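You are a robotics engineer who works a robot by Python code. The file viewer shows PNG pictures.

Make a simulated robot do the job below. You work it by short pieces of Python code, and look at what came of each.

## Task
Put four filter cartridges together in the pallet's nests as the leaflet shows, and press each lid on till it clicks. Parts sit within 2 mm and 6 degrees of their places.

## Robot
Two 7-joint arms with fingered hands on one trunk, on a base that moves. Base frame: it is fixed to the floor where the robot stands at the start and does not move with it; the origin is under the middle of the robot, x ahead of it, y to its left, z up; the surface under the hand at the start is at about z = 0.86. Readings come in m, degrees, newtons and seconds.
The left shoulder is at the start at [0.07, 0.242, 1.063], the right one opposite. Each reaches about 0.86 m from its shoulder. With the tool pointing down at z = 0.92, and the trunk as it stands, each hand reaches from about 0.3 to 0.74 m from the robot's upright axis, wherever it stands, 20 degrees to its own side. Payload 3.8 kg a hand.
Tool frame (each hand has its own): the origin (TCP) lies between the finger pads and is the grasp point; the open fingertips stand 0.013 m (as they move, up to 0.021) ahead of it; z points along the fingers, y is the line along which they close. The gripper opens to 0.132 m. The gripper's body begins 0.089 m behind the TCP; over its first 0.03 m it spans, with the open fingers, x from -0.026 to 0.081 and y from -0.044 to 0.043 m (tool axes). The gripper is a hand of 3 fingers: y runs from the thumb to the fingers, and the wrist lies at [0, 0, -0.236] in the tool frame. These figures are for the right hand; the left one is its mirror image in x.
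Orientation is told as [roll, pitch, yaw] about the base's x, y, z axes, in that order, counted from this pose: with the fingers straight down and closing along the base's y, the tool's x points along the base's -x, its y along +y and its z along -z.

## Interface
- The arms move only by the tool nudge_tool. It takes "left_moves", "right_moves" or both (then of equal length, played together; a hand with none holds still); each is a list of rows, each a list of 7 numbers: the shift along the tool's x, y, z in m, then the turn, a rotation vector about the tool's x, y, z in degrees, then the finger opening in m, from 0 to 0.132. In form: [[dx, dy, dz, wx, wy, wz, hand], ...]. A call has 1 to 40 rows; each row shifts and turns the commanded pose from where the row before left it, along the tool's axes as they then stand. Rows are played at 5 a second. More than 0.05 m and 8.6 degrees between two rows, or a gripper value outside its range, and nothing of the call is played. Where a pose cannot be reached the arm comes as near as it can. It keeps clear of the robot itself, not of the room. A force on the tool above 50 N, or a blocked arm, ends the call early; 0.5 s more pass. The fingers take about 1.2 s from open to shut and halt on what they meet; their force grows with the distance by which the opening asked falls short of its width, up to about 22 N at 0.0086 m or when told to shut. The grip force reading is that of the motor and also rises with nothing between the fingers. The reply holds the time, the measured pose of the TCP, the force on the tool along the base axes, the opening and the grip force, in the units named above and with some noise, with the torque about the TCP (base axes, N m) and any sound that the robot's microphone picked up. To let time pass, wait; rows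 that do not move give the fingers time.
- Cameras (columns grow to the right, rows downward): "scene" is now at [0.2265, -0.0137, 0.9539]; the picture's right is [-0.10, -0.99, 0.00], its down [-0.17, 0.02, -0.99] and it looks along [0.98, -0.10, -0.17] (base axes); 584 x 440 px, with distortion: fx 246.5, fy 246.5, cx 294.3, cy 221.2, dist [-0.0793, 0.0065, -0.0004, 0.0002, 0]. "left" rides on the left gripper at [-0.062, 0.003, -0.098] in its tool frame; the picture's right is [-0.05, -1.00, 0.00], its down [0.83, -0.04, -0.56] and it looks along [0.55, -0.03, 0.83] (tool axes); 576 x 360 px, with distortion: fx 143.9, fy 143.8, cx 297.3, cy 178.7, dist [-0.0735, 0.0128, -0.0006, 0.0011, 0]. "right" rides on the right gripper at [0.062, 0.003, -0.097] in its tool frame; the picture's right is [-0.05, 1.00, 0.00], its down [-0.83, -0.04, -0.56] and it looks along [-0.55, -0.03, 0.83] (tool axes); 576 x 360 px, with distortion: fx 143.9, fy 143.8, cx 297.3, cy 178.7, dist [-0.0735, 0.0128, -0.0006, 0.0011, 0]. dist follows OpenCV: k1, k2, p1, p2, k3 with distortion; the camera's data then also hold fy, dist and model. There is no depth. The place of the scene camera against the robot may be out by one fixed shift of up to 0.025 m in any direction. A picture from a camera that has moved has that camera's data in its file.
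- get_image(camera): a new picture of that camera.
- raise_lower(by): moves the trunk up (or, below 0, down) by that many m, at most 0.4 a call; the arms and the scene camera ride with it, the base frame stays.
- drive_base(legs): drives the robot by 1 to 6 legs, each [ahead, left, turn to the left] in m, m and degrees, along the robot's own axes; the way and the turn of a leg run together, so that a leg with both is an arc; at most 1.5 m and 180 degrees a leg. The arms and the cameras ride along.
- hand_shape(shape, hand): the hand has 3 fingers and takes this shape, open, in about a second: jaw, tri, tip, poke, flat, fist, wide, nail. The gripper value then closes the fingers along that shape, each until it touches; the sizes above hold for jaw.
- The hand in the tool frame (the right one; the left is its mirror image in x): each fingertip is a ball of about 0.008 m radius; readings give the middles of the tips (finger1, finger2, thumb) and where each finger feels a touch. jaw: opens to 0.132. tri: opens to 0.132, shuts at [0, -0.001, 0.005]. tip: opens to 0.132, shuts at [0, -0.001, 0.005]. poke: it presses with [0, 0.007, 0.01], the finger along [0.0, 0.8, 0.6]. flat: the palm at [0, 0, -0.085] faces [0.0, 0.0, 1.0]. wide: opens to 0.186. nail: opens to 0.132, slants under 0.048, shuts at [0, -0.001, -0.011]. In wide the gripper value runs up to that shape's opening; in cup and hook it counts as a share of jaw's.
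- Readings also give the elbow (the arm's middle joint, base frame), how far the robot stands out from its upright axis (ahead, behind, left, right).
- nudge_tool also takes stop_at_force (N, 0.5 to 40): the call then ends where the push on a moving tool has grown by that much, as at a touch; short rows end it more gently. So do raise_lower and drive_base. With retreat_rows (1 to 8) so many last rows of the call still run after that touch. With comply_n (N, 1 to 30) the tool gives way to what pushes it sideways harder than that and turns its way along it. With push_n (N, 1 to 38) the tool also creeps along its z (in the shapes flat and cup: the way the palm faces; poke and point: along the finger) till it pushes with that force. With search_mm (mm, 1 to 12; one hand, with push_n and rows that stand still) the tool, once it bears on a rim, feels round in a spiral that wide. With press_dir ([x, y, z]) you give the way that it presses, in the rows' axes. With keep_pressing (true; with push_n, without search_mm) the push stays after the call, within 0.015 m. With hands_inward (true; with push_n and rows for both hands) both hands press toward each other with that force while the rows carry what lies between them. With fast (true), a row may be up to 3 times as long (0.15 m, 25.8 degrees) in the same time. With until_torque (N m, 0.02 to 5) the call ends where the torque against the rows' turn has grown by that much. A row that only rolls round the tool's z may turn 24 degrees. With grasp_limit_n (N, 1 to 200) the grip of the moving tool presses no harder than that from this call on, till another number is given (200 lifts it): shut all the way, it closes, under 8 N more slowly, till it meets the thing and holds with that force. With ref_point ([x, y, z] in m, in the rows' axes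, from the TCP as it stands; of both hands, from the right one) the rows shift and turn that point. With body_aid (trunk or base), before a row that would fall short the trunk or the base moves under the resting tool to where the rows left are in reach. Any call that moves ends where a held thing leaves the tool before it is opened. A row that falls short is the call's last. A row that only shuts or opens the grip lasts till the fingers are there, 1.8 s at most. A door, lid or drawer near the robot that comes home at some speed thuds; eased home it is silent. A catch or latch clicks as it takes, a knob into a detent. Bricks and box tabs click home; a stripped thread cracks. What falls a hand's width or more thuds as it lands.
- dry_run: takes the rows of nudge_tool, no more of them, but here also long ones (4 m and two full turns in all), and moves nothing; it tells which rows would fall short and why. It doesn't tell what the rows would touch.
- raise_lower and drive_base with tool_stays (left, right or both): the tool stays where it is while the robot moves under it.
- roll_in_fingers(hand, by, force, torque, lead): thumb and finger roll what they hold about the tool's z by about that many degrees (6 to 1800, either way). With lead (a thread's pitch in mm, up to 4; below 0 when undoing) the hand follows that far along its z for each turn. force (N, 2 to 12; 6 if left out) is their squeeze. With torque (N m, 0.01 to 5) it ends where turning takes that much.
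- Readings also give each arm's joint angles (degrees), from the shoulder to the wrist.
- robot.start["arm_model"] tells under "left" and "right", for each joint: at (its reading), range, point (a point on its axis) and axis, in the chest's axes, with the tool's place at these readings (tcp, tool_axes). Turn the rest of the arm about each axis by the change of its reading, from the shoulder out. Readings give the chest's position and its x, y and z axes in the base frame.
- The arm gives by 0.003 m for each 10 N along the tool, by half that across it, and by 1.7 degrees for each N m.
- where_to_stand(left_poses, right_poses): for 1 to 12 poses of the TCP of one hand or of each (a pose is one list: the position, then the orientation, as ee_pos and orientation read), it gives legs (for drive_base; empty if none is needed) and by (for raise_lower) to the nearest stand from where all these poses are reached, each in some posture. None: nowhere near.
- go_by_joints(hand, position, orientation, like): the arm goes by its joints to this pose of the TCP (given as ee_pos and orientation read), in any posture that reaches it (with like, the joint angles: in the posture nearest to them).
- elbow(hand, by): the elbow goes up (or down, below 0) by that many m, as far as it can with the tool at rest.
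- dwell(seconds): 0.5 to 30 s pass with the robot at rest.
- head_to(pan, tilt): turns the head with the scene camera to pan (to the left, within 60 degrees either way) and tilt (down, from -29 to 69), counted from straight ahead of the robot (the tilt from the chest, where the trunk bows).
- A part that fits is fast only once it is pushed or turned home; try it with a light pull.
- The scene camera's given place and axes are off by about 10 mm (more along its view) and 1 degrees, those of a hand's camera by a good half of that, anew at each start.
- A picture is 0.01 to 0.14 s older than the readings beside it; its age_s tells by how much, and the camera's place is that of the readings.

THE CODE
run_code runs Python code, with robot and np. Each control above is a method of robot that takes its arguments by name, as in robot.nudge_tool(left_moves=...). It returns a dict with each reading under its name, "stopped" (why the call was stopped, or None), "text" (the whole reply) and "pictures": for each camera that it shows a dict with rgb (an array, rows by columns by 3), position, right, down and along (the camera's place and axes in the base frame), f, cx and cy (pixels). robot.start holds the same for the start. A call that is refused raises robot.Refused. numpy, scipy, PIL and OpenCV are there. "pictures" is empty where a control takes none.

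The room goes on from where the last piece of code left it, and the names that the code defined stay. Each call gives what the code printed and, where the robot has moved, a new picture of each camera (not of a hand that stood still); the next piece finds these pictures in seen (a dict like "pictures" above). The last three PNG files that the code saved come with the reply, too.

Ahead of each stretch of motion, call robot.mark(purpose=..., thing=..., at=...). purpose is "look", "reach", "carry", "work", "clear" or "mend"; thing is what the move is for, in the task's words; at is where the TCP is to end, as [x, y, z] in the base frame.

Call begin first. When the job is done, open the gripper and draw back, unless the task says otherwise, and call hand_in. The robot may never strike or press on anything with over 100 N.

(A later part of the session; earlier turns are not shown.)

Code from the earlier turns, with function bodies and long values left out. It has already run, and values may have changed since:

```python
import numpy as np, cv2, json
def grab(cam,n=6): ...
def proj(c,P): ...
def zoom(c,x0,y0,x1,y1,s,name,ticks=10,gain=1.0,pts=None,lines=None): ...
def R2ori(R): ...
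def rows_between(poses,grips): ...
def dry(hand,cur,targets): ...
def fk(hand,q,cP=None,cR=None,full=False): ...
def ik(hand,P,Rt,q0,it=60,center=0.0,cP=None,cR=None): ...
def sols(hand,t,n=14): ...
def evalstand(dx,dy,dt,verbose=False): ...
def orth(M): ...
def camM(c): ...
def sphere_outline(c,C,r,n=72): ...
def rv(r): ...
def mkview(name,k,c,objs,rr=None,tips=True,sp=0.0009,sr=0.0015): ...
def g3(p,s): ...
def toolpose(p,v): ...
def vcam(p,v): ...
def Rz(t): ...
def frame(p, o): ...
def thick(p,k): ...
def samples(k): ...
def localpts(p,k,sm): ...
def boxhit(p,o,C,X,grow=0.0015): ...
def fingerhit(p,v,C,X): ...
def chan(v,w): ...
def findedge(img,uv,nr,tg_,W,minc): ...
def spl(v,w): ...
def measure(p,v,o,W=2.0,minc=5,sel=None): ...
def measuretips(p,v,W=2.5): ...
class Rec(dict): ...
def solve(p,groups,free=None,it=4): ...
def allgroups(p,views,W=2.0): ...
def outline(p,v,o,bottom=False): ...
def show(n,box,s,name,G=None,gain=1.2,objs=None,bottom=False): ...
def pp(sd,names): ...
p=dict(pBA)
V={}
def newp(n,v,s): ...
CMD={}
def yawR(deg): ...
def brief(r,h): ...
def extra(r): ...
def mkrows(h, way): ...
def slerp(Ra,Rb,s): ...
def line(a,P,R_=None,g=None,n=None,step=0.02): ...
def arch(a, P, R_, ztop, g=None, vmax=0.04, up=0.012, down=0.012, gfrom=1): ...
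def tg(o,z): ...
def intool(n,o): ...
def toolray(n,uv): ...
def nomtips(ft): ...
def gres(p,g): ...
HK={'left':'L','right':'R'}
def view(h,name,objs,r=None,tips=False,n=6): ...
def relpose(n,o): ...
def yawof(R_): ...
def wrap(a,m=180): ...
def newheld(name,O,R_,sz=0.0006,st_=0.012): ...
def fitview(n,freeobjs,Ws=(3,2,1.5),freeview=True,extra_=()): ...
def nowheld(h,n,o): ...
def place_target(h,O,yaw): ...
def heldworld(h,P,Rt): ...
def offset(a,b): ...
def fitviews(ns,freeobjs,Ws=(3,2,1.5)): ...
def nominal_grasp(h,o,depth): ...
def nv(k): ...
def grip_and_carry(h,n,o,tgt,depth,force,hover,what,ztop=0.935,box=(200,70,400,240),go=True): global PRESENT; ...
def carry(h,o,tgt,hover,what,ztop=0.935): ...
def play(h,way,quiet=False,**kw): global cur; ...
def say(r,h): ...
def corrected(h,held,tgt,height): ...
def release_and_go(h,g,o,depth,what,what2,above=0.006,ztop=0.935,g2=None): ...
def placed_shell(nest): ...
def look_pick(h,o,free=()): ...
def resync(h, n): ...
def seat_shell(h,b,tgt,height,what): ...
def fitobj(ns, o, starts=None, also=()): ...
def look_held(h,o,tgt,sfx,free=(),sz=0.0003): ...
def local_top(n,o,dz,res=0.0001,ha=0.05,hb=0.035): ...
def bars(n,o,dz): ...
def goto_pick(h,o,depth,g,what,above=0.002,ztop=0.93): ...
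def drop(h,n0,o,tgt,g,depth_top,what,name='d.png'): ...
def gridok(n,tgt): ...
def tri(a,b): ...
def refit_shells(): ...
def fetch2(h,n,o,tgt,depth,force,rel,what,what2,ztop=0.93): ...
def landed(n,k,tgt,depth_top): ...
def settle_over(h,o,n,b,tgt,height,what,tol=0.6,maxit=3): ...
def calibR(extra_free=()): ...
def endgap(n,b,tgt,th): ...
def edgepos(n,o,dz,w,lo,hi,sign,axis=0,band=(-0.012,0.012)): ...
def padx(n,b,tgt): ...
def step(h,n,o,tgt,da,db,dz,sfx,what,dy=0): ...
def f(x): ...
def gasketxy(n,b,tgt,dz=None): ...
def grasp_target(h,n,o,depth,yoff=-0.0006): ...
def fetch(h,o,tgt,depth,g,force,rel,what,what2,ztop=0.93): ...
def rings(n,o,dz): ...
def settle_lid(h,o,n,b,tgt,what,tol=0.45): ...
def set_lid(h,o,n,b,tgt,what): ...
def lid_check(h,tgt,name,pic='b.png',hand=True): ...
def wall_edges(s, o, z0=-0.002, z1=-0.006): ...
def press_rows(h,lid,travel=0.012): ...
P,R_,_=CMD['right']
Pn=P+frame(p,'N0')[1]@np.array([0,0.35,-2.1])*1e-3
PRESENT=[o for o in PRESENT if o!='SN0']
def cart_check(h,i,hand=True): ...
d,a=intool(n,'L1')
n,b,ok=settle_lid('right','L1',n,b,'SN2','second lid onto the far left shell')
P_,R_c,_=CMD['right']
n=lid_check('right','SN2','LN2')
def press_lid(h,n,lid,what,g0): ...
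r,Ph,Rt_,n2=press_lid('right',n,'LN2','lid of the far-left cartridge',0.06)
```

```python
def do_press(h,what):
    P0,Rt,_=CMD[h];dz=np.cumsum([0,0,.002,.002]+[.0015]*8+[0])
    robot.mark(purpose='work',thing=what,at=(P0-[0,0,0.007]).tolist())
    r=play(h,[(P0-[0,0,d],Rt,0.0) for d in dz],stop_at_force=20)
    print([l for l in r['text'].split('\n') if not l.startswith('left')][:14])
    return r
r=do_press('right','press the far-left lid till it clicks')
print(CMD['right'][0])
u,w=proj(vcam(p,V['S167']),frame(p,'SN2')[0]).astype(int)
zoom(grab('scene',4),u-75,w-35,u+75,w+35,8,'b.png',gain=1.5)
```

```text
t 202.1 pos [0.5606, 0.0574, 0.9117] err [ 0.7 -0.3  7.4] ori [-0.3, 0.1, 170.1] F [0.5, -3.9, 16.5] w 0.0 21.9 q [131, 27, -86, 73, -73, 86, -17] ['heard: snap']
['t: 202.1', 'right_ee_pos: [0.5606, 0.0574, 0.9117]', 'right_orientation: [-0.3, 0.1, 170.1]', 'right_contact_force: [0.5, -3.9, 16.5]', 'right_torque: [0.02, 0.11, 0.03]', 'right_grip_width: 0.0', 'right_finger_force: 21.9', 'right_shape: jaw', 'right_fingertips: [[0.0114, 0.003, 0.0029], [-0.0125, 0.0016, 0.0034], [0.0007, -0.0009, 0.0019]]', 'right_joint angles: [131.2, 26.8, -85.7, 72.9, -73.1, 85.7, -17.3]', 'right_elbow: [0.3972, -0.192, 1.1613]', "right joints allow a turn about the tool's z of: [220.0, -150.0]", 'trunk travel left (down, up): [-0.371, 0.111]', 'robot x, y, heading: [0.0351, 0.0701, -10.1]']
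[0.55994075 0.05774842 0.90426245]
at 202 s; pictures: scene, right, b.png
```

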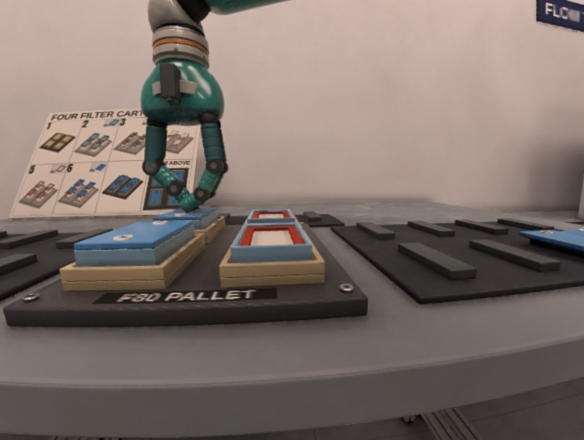

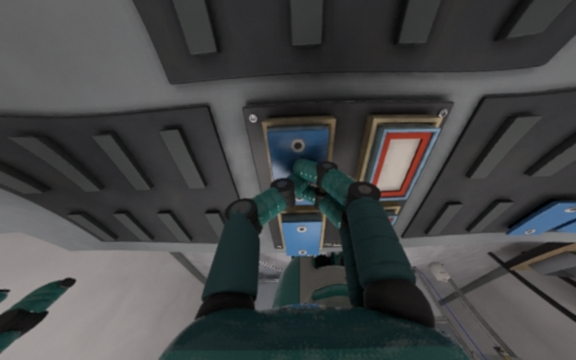

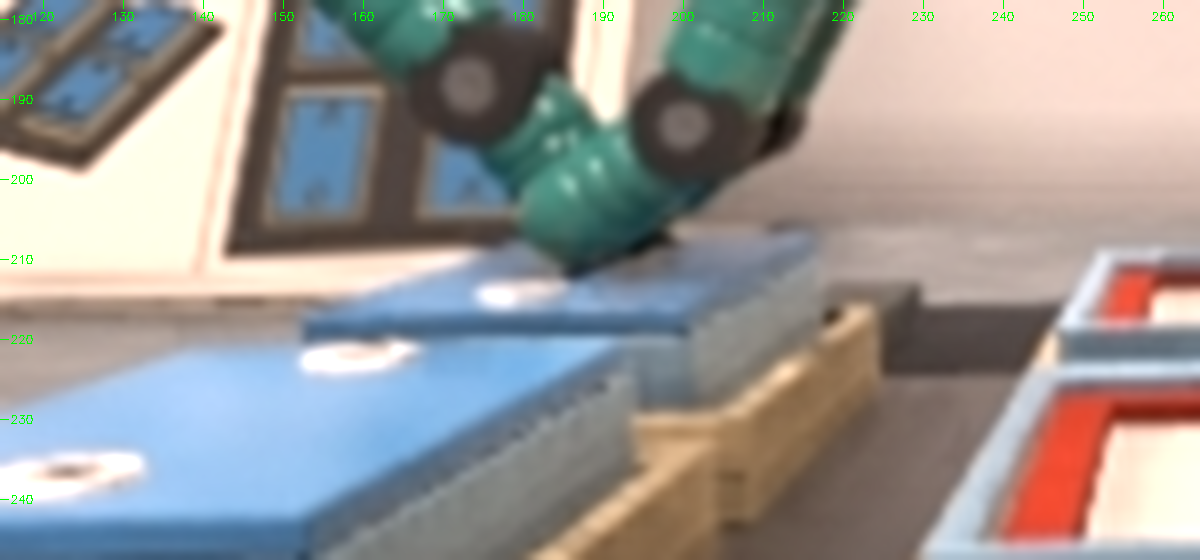

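```python
PRESENT=[o for o in PRESENT if o!='SN2']+['LN2']
O,Rb=frame(p,'SN2');newheld('LN2',O+[0,0,0.0042],Rb,sz=0.001,st_=0.01)
print(frame(p,'L2')[0],frame(p,'L3')[0],offset('L3','L2'),p['Lb'],p['La'] if 'La' in p else None)
h='right';Pg,Rg=nominal_grasp(h,'L2',0.0013)
robot.mark(purpose='reach',thing='lid for the far-right cartridge',at=Pg.tolist())
P0,R0_,g=CMD[h];st=(P0+[0,0,0.018],R0_,0.0)
way=[st]+arch(st,Pg+[0,0,0.012],Rg,0.94,up=0.010,down=0.016,g=0.056,gfrom=1);way.append(way[-1])
for w_ in way: print(w_[0].round(4),w_[2])
dry(h,way) if False else None
```

```text
[ 0.37361896 -0.30533227  0.87996358] [ 0.36681092 -0.37635453  0.87880758] (array([  6.64, -71.04,  -1.16]), array([-5.8 ,  1.51, -2.4 ])) 0.04955157770792708 0.07931909105900316
[0.5599 0.0577 0.9223] 0.0
[0.5599 0.0577 0.9301] 0.0
[0.5572 0.0525 0.9394] 0.056
[0.5486 0.0357 0.94  ] 0.056
[0.5352 0.0095 0.94  ] 0.056
[ 0.5172 -0.0255  0.94  ] 0.056
[ 0.4993 -0.0606  0.94  ] 0.056
[ 0.4813 -0.0957  0.94  ] 0.056
[ 0.4633 -0.1307  0.94  ] 0.056
[ 0.4453 -0.1658  0.94  ] 0.056
[ 0.4273 -0.2009  0.94  ] 0.056
[ 0.4094 -0.2359  0.94  ] 0.056
[ 0.3914 -0.271   0.9399] 0.056
[ 0.3774 -0.2983  0.931 ] 0.056
[ 0.3736 -0.3057  0.914 ] 0.056
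[ 0.3735 -0.3058  0.9023] 0.056
[ 0.3735 -0.3058  0.8953] 0.056
[ 0.3735 -0.3058  0.8953] 0.056
at 202 s; pictures: none, as the robot has not moved
```

```python
r=play(h,way)
n,s=look_pick(h,'L2');resync(h,n)
G,sd=fitviews([n,s],['L2','L3']);print('L2',intool(n,'L2'),'L3',intool(n,'L3'),offset('L3','L2'))
show(n,(200,70,470,240),5,'a.png',G,objs=['L2','L3'],gain=1.3)
u,w=proj(vcam(p,V['S167']),frame(p,'SN2')[0]).astype(int)
zoom(V[s]['c'],u-75,w-35,u+75,w+35,8,'b.png',gain=1.5)
```

```text
t 206.0 pos [0.374, -0.3055, 0.8925] err [ 0.5  0.3 -2.8] ori [-0.3, 0.0, 169.0] F [-0.5, 0.0, 0.0] w 0.0559 0.0 q [117, 101, -86, 129, -77, 82, -36] []
R169 S170 L2 in tool (array([ 0.21, -2.22, 13.73]), array([-0.13, -0.03, -0.1 ]))
L2 (array([ 0.25, -2.21, 13.65]), array([-0.09, -0.02, -0.1 ])) L3 (array([ 7.1 , 68.54, 14.61]), array([-7.14, -1.84,  3.2 ])) (array([  6.72, -70.77,  -1.08]), array([-7.04,  1.83, -3.31]))
at 206 s; pictures: scene, right, a.png, b.png
```

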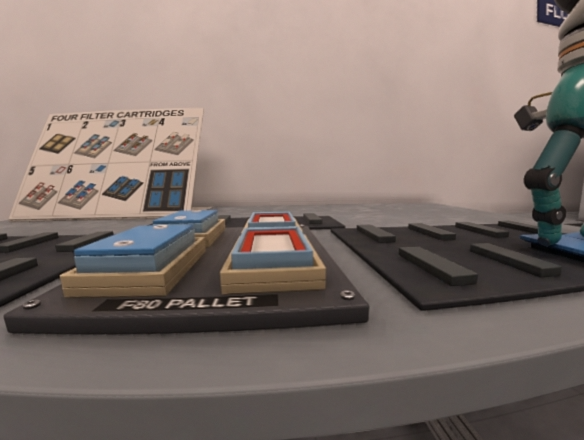

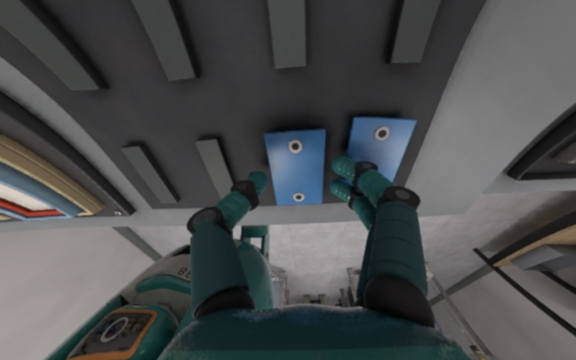

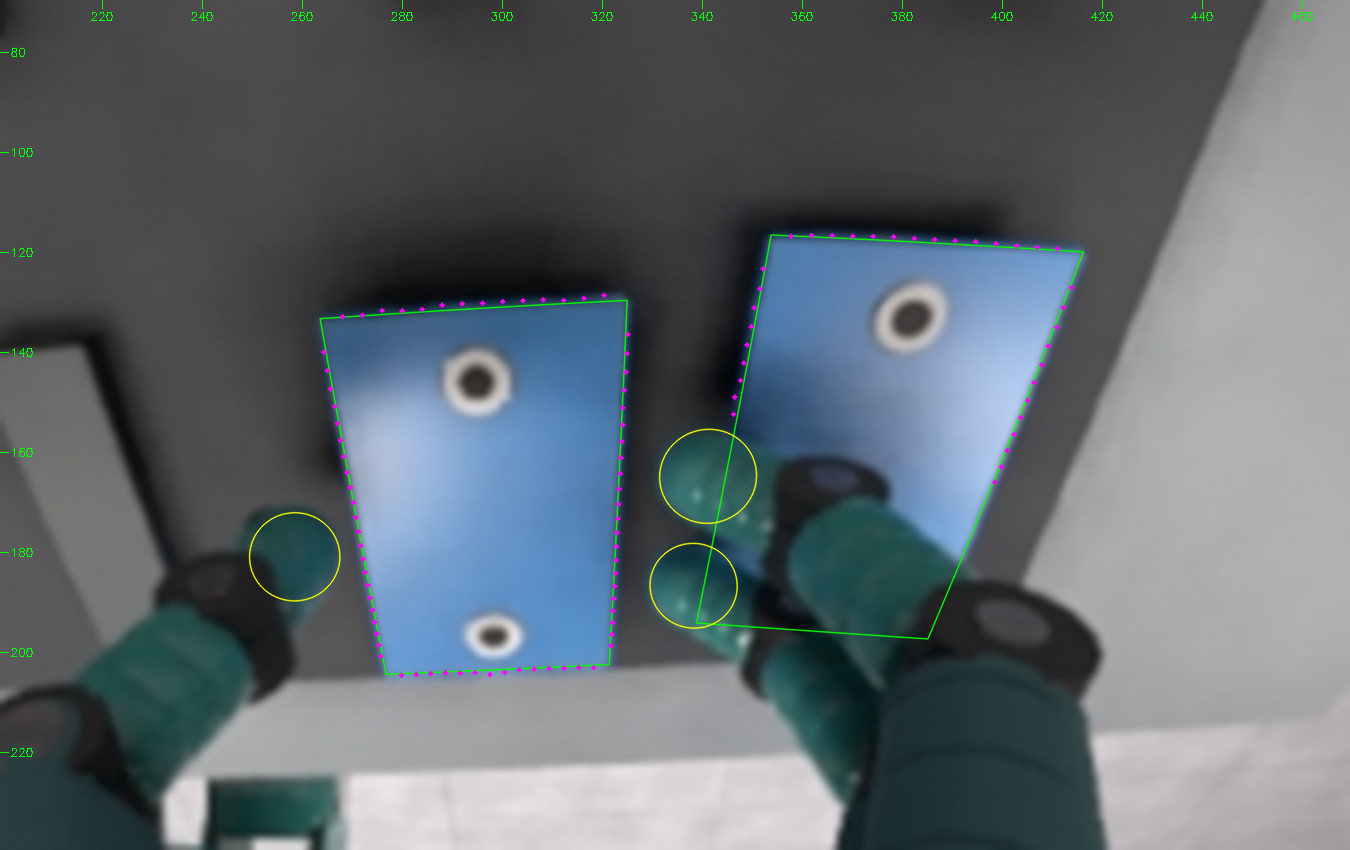

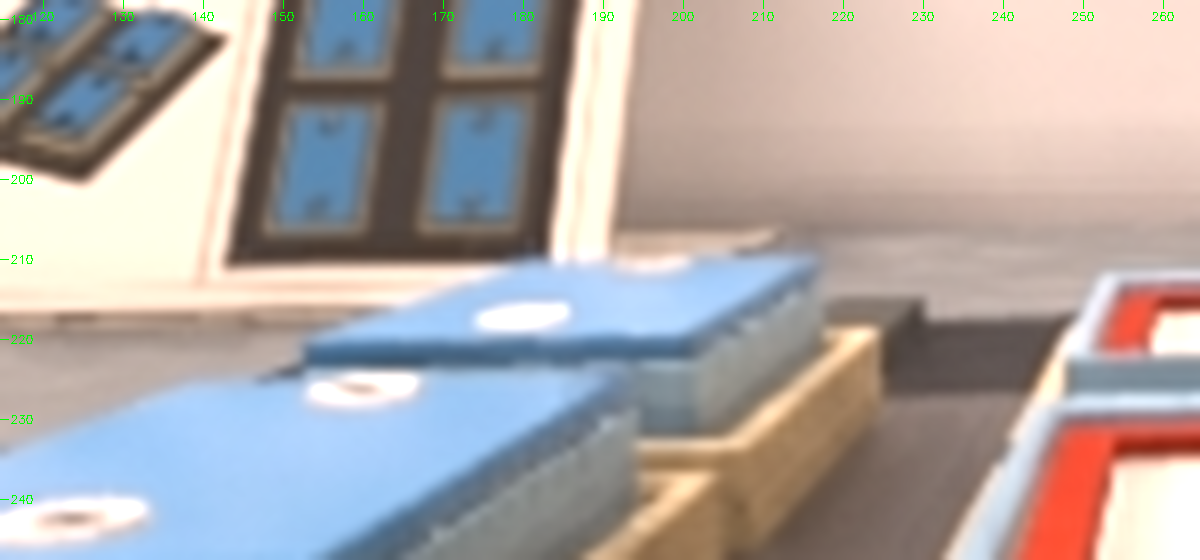

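```python
grip_and_carry('right',n,'L2','SN3',0.0013,6,0,'lid for the far-right cartridge',go=False)
```

```text
t 207.6 pos [0.3737, -0.3047, 0.8834] err [0.3 1.4 0.1] ori [-0.3, 0.0, 169.0] F [-0.3, 0.7, 0.1] w 0.0459 6.3 q [116, 100, -86, 130, -78, 80, -36] ['right_mean force: [-0.01, -0.19, -0.12]', 'right_touch: [[0.0131, 0.0246, 0.0043], [-0.0126, 0.0257, 0.0055], [-0.0003, -0.0248, 0.0037]]']
in hand (array([ 1.08, -0.58,  3.53]), array([ 0.45, -0.45,  0.12]))
at 208 s; pictures: scene, right, a.png
```

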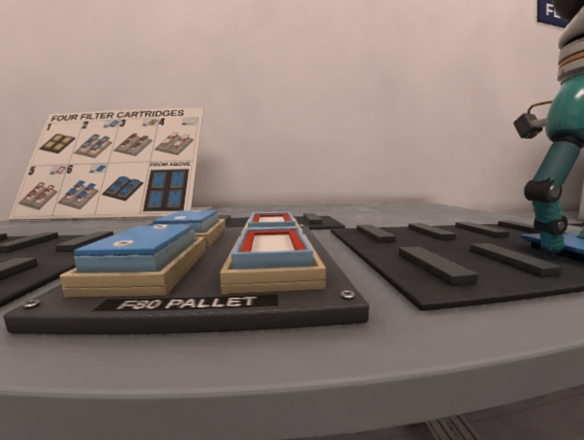

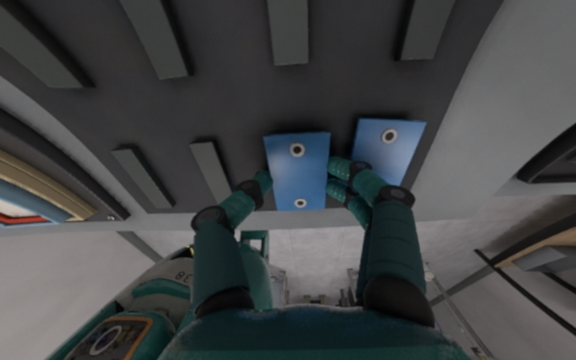

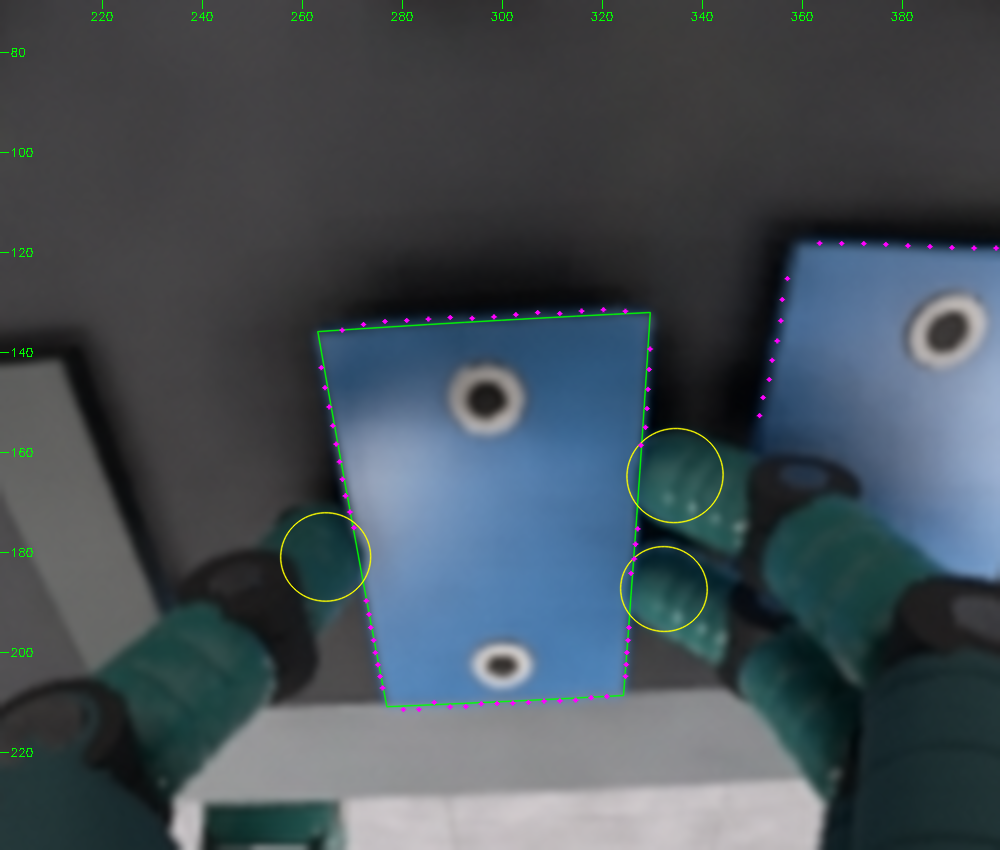

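```python
n,s,b=carry('right','L2','SN3',0.009,'lid onto the far-right shell',ztop=0.933)
print(rings(n,'SN3',offset(b,'SN3')[0][2]*1e-3))
```

```text
t 210.6 pos [0.54, -0.0364, 0.9088] err [0.6 2.8 0.9] ori [0.0, -0.3, 169.6] F [0.8, -0.4, 0.3] w 0.0459 5.9 q [128, 43, -86, 90, -74, 85, -17] ['right_touch: [[0.0118, 0.0251, 0.0052], [-0.0116, 0.0251, 0.0048], [-0.0001, -0.0253, 0.0037]]']
R172 S173 in hand (array([ 1.22, -0.61,  4.05]), array([ 0.44, -0.38,  0.53])) to target (array([0.56, 0.68, 8.22]), array([ 0.39,  0.71, -0.36]))
(array([-0.97,  0.71]), 0.28, 57.16)
at 211 s; pictures: scene, right, b.png, c.png
```

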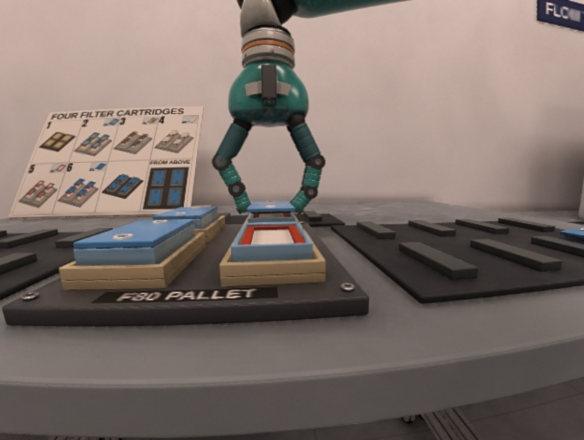

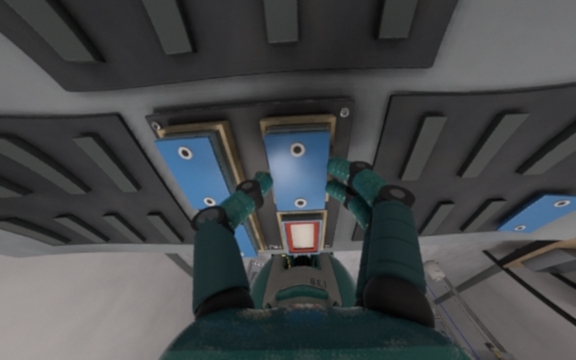

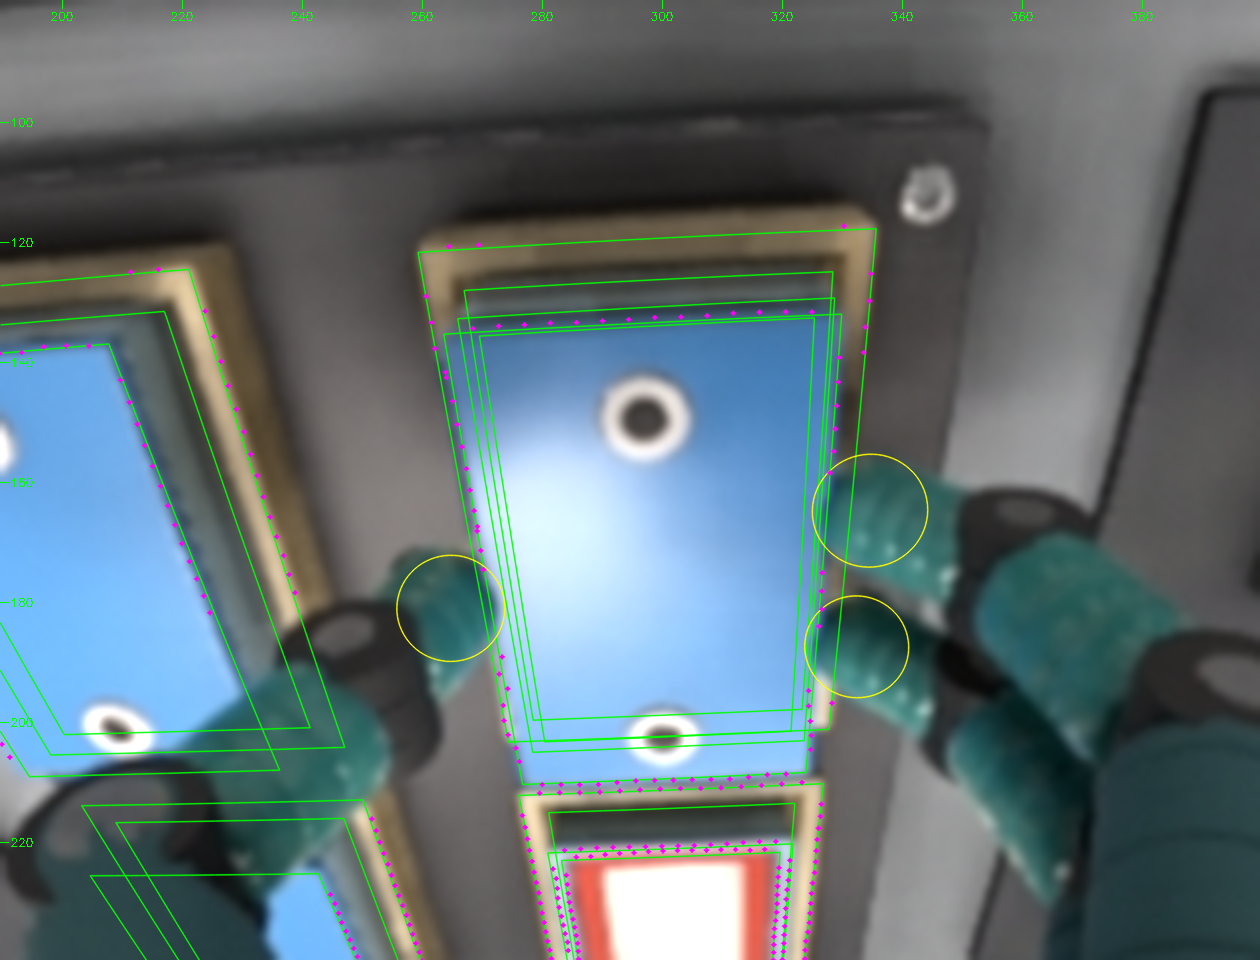

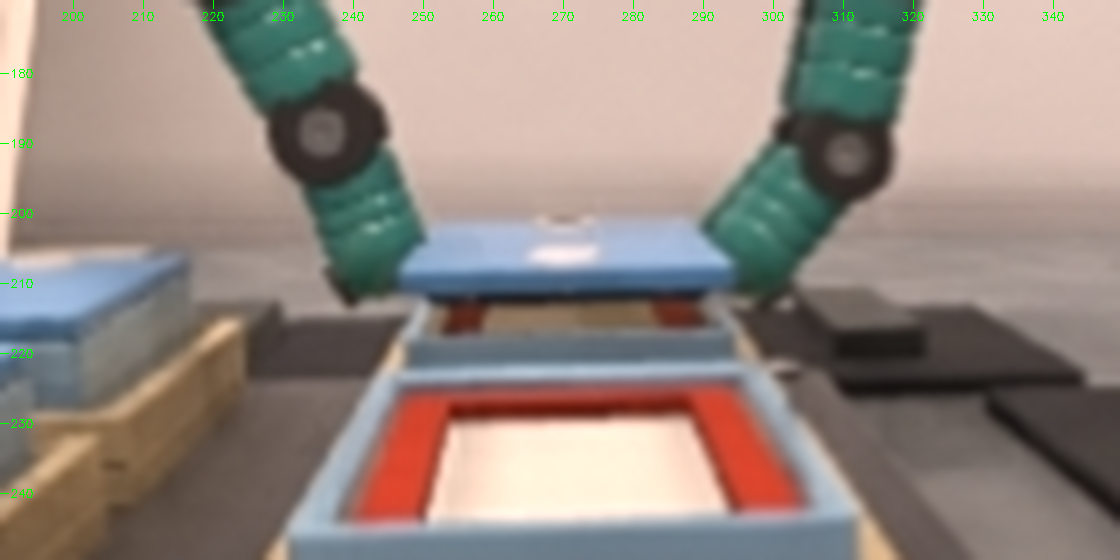

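```python
n,b,ok=settle_lid('right','L2',n,b,'SN3','lid onto the far-right shell');print(ok)
```

```text
lid offset [0.22 0.64] -0.04 height 8.22 tilt [0.39 0.71]
t 211.1 pos [0.5394, -0.0395, 0.9078] err [-0.5 -0.5  1. ] ori [0.0, -0.2, 169.6] F [0.0, -0.1, -0.8] w 0.0459 5.9 q [128, 44, -86, 90, -74, 85, -17] ['right_touch: [[0.0122, 0.0246, 0.0043], [-0.0109, 0.0238, 0.0054], [-0.0002, -0.0255, 0.0038]]']
R174 S175 in hand (array([ 1.19, -0.5 ,  3.91]), array([ 0.38, -0.45,  0.13])) to target (array([ 0.32, -0.27,  7.43]), array([ 0.38,  0.69, -0.01]))
lid offset [ 0.05 -0.26] 0.12 height 7.43 tilt [0.38 0.69]
True
at 211 s; pictures: scene, b.png, c.png
```

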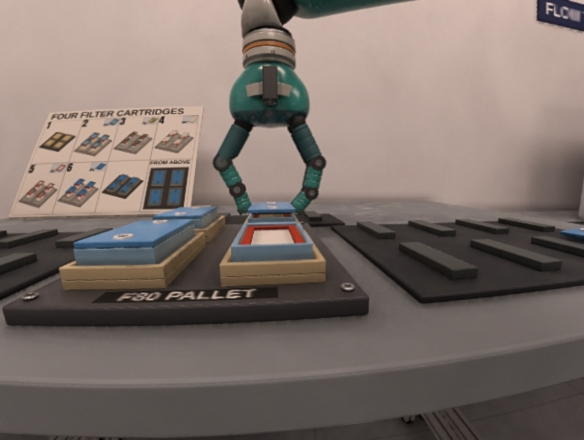

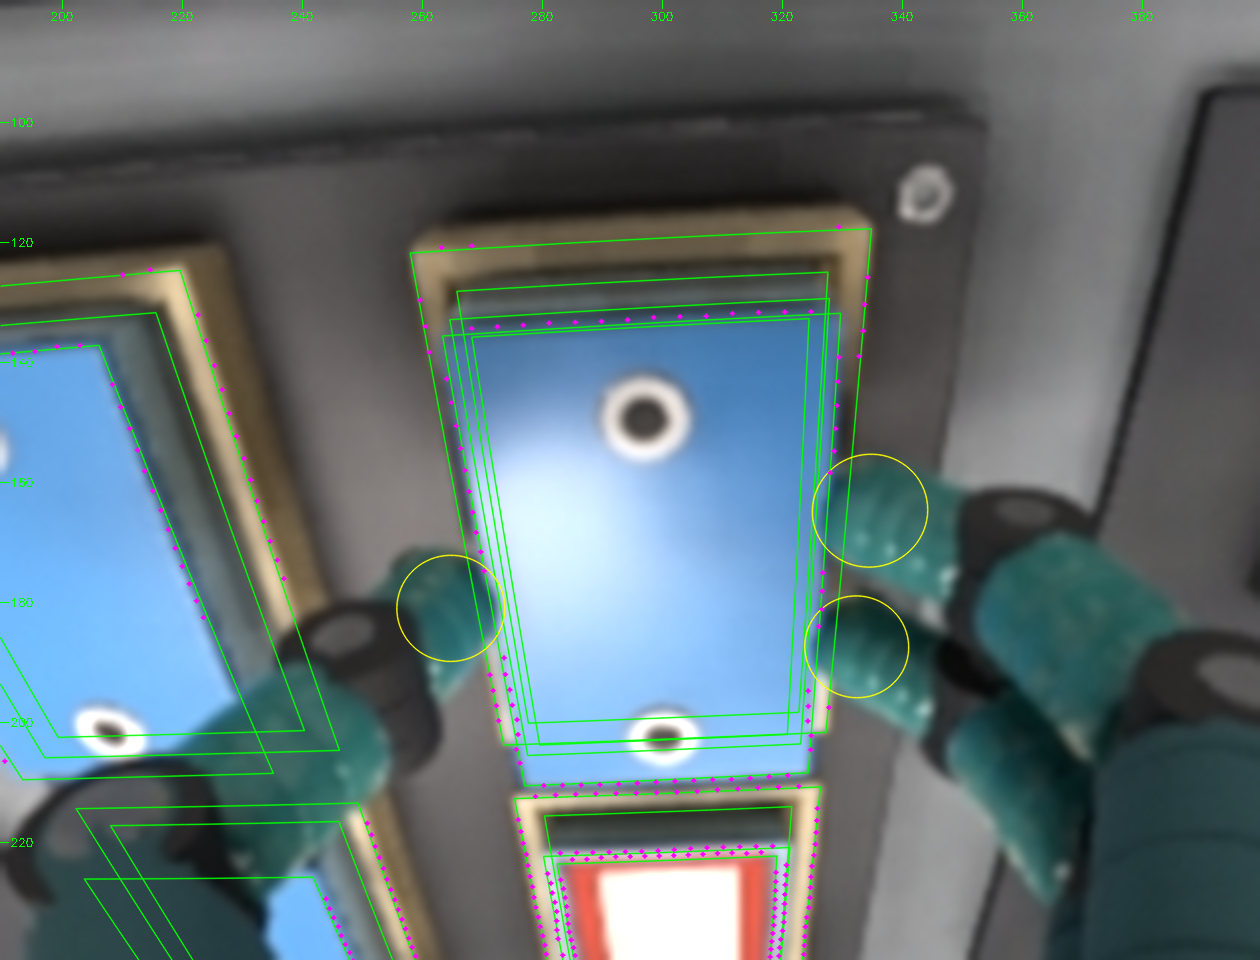

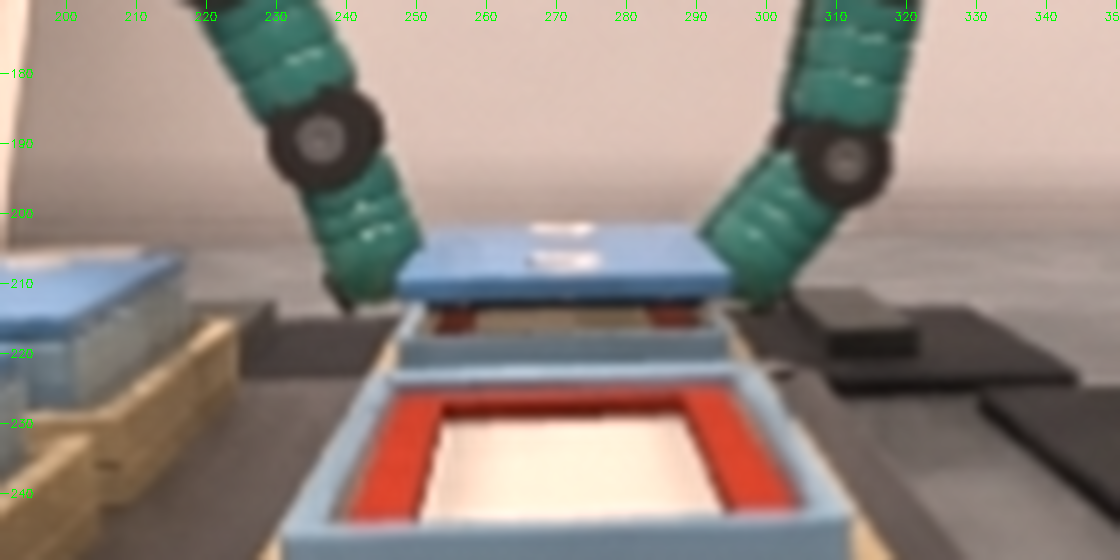

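```python
resync('right',n)
P_,R_c,_=CMD['right']
robot.mark(purpose='carry',thing='lid onto the far-right shell',at=P_.tolist())
r=play('right',[(P_,R_c,0.060),(P_,R_c,0.060)])
n=lid_check('right','SN3','LN3')
show(n,(190,80,400,240),6,'a.png',None,gain=1.5)
```

```text
t 212.5 pos [0.5394, -0.0396, 0.9079] err [-0.2 -0.2  1.1] ori [0.0, -0.3, 169.6] F [0.0, 0.1, 0.4] w 0.0588 0.0 q [128, 44, -86, 90, -74, 85, -17] ['right_mean force: [-0.25, 0.2, -0.09]']
['R176', 'S177'] LN3 to shell [-0.32 -0.19  4.34] [ 0.21  0.55 -0.22] rings (array([-1.07, -0.2 ]), 0.26, 56.78)
at 213 s; pictures: scene, right, b.png, a.png
```

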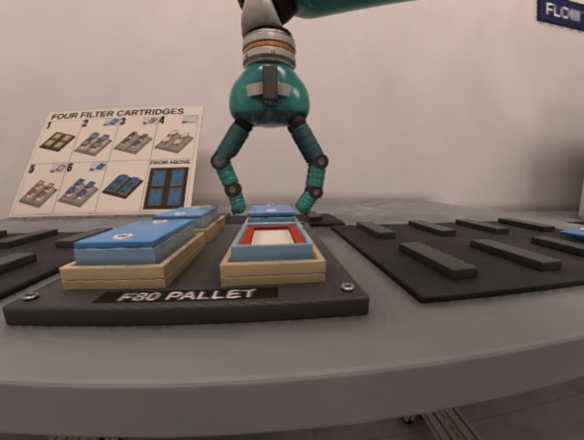

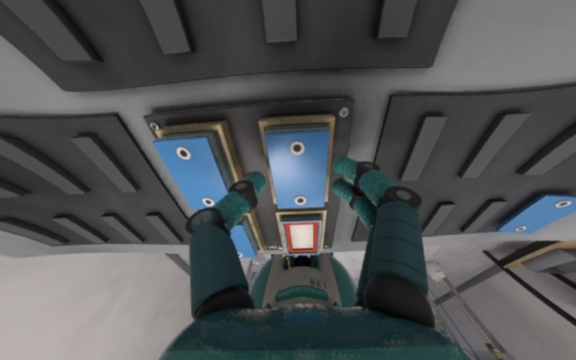

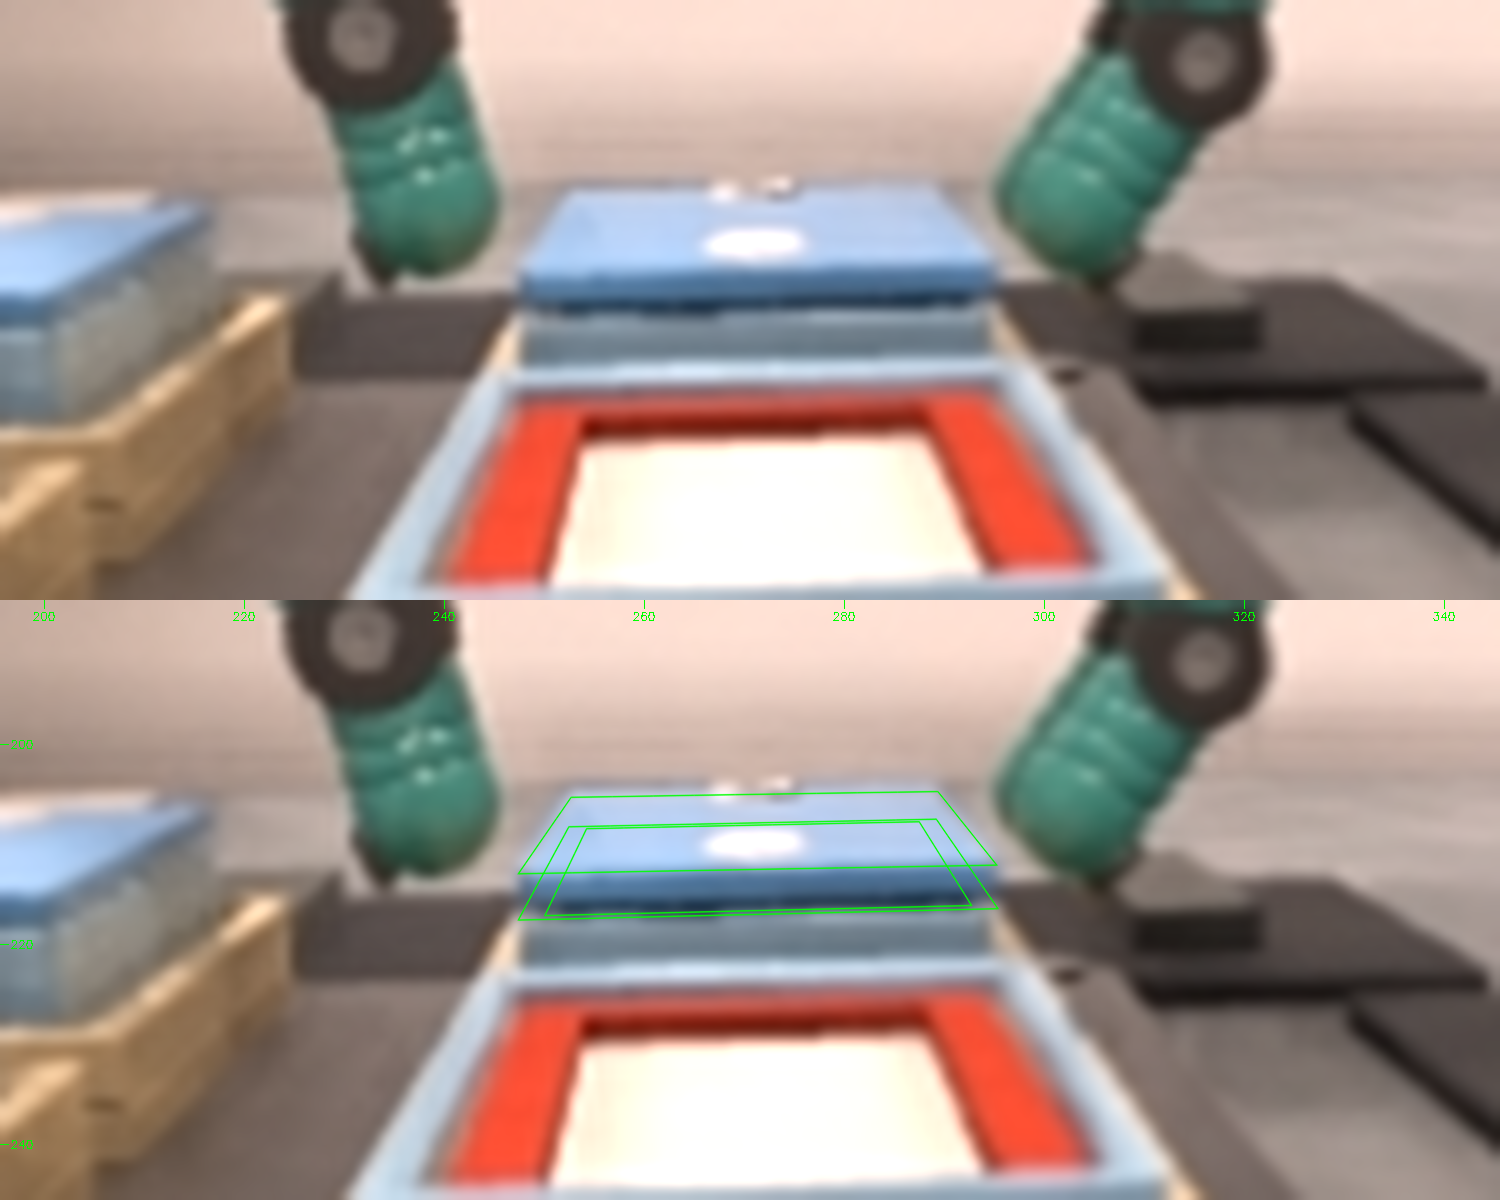

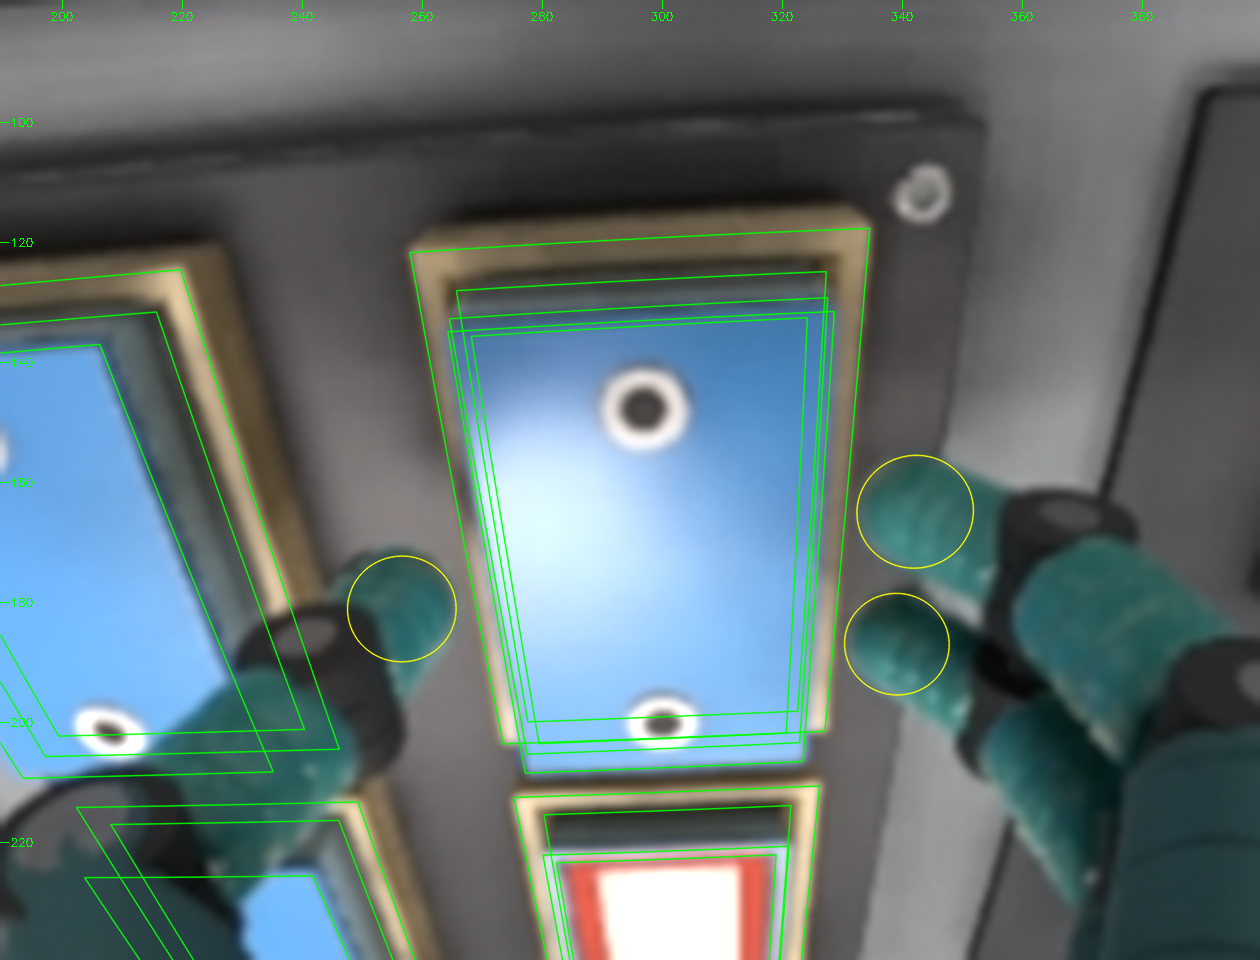

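```python
r,Ph,Rt_,n2=press_lid('right',n,'LN3','lid of the far-right cartridge',0.06)
print(frame(p,'LN3')[0], r['right_contact_force'])
if np.linalg.norm(r['right_contact_force'])<2 and np.linalg.norm(np.array(r['right_ee_pos'])-Ph)<0.004:
    r=do_press('right','press the far-right lid till it clicks')
u,w=proj(vcam(p,V['S177']),frame(p,'SN3')[0]).astype(int)
zoom(grab('scene',4),u-75,w-35,u+75,w+35,8,'b.png',gain=1.5)
```

```text
t 213.8 pos [0.5398, -0.0361, 0.9203] err [-0.8  0.9  0.5] ori [0.0, -0.2, 169.6] F [-0.5, -0.3, -0.8] w 0.0425 0.1 q [129, 43, -85, 89, -74, 86, -17] []
tips [[0.0119, 0.0307, 0.0063], [-0.0124, 0.0299, 0.0054], [0.0003, -0.0311, 0.0048]] target [ 0.5406 -0.037   0.9198]
[ 0.54019869 -0.03895805  0.89976259] [-0.5, -0.3, -0.8]
t 217.1 pos [0.5411, -0.0353, 0.9115] err [0.5 1.7 7.7] ori [-0.3, 0.2, 169.6] F [-1.4, -2.5, 13.9] w 0.0 21.7 q [129, 43, -86, 89, -74, 84, -17] ['heard: snap']
['t: 217.1', 'right_ee_pos: [0.5411, -0.0353, 0.9115]', 'right_orientation: [-0.3, 0.2, 169.6]', 'right_contact_force: [-1.4, -2.5, 13.9]', 'right_torque: [-0.04, 0.03, -0.01]', 'right_grip_width: 0.0', 'right_finger_force: 21.7', 'right_shape: jaw', 'right_fingertips: [[0.0113, 0.0028, 0.0046], [-0.0112, 0.0024, 0.0042], [0.0, -0.0009, 0.0023]]', 'right_joint angles: [128.8, 43.2, -86.3, 89.4, -73.9, 84.3, -17.2]', 'right_elbow: [0.3784, -0.2866, 1.1648]', "right joints allow a turn about the tool's z of: [220.0, -150.0]", 'trunk travel left (down, up): [-0.371, 0.111]', 'robot x, y, heading: [0.035, 0.0701, -10.1]']
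at 217 s; pictures: scene, right, b.png
```

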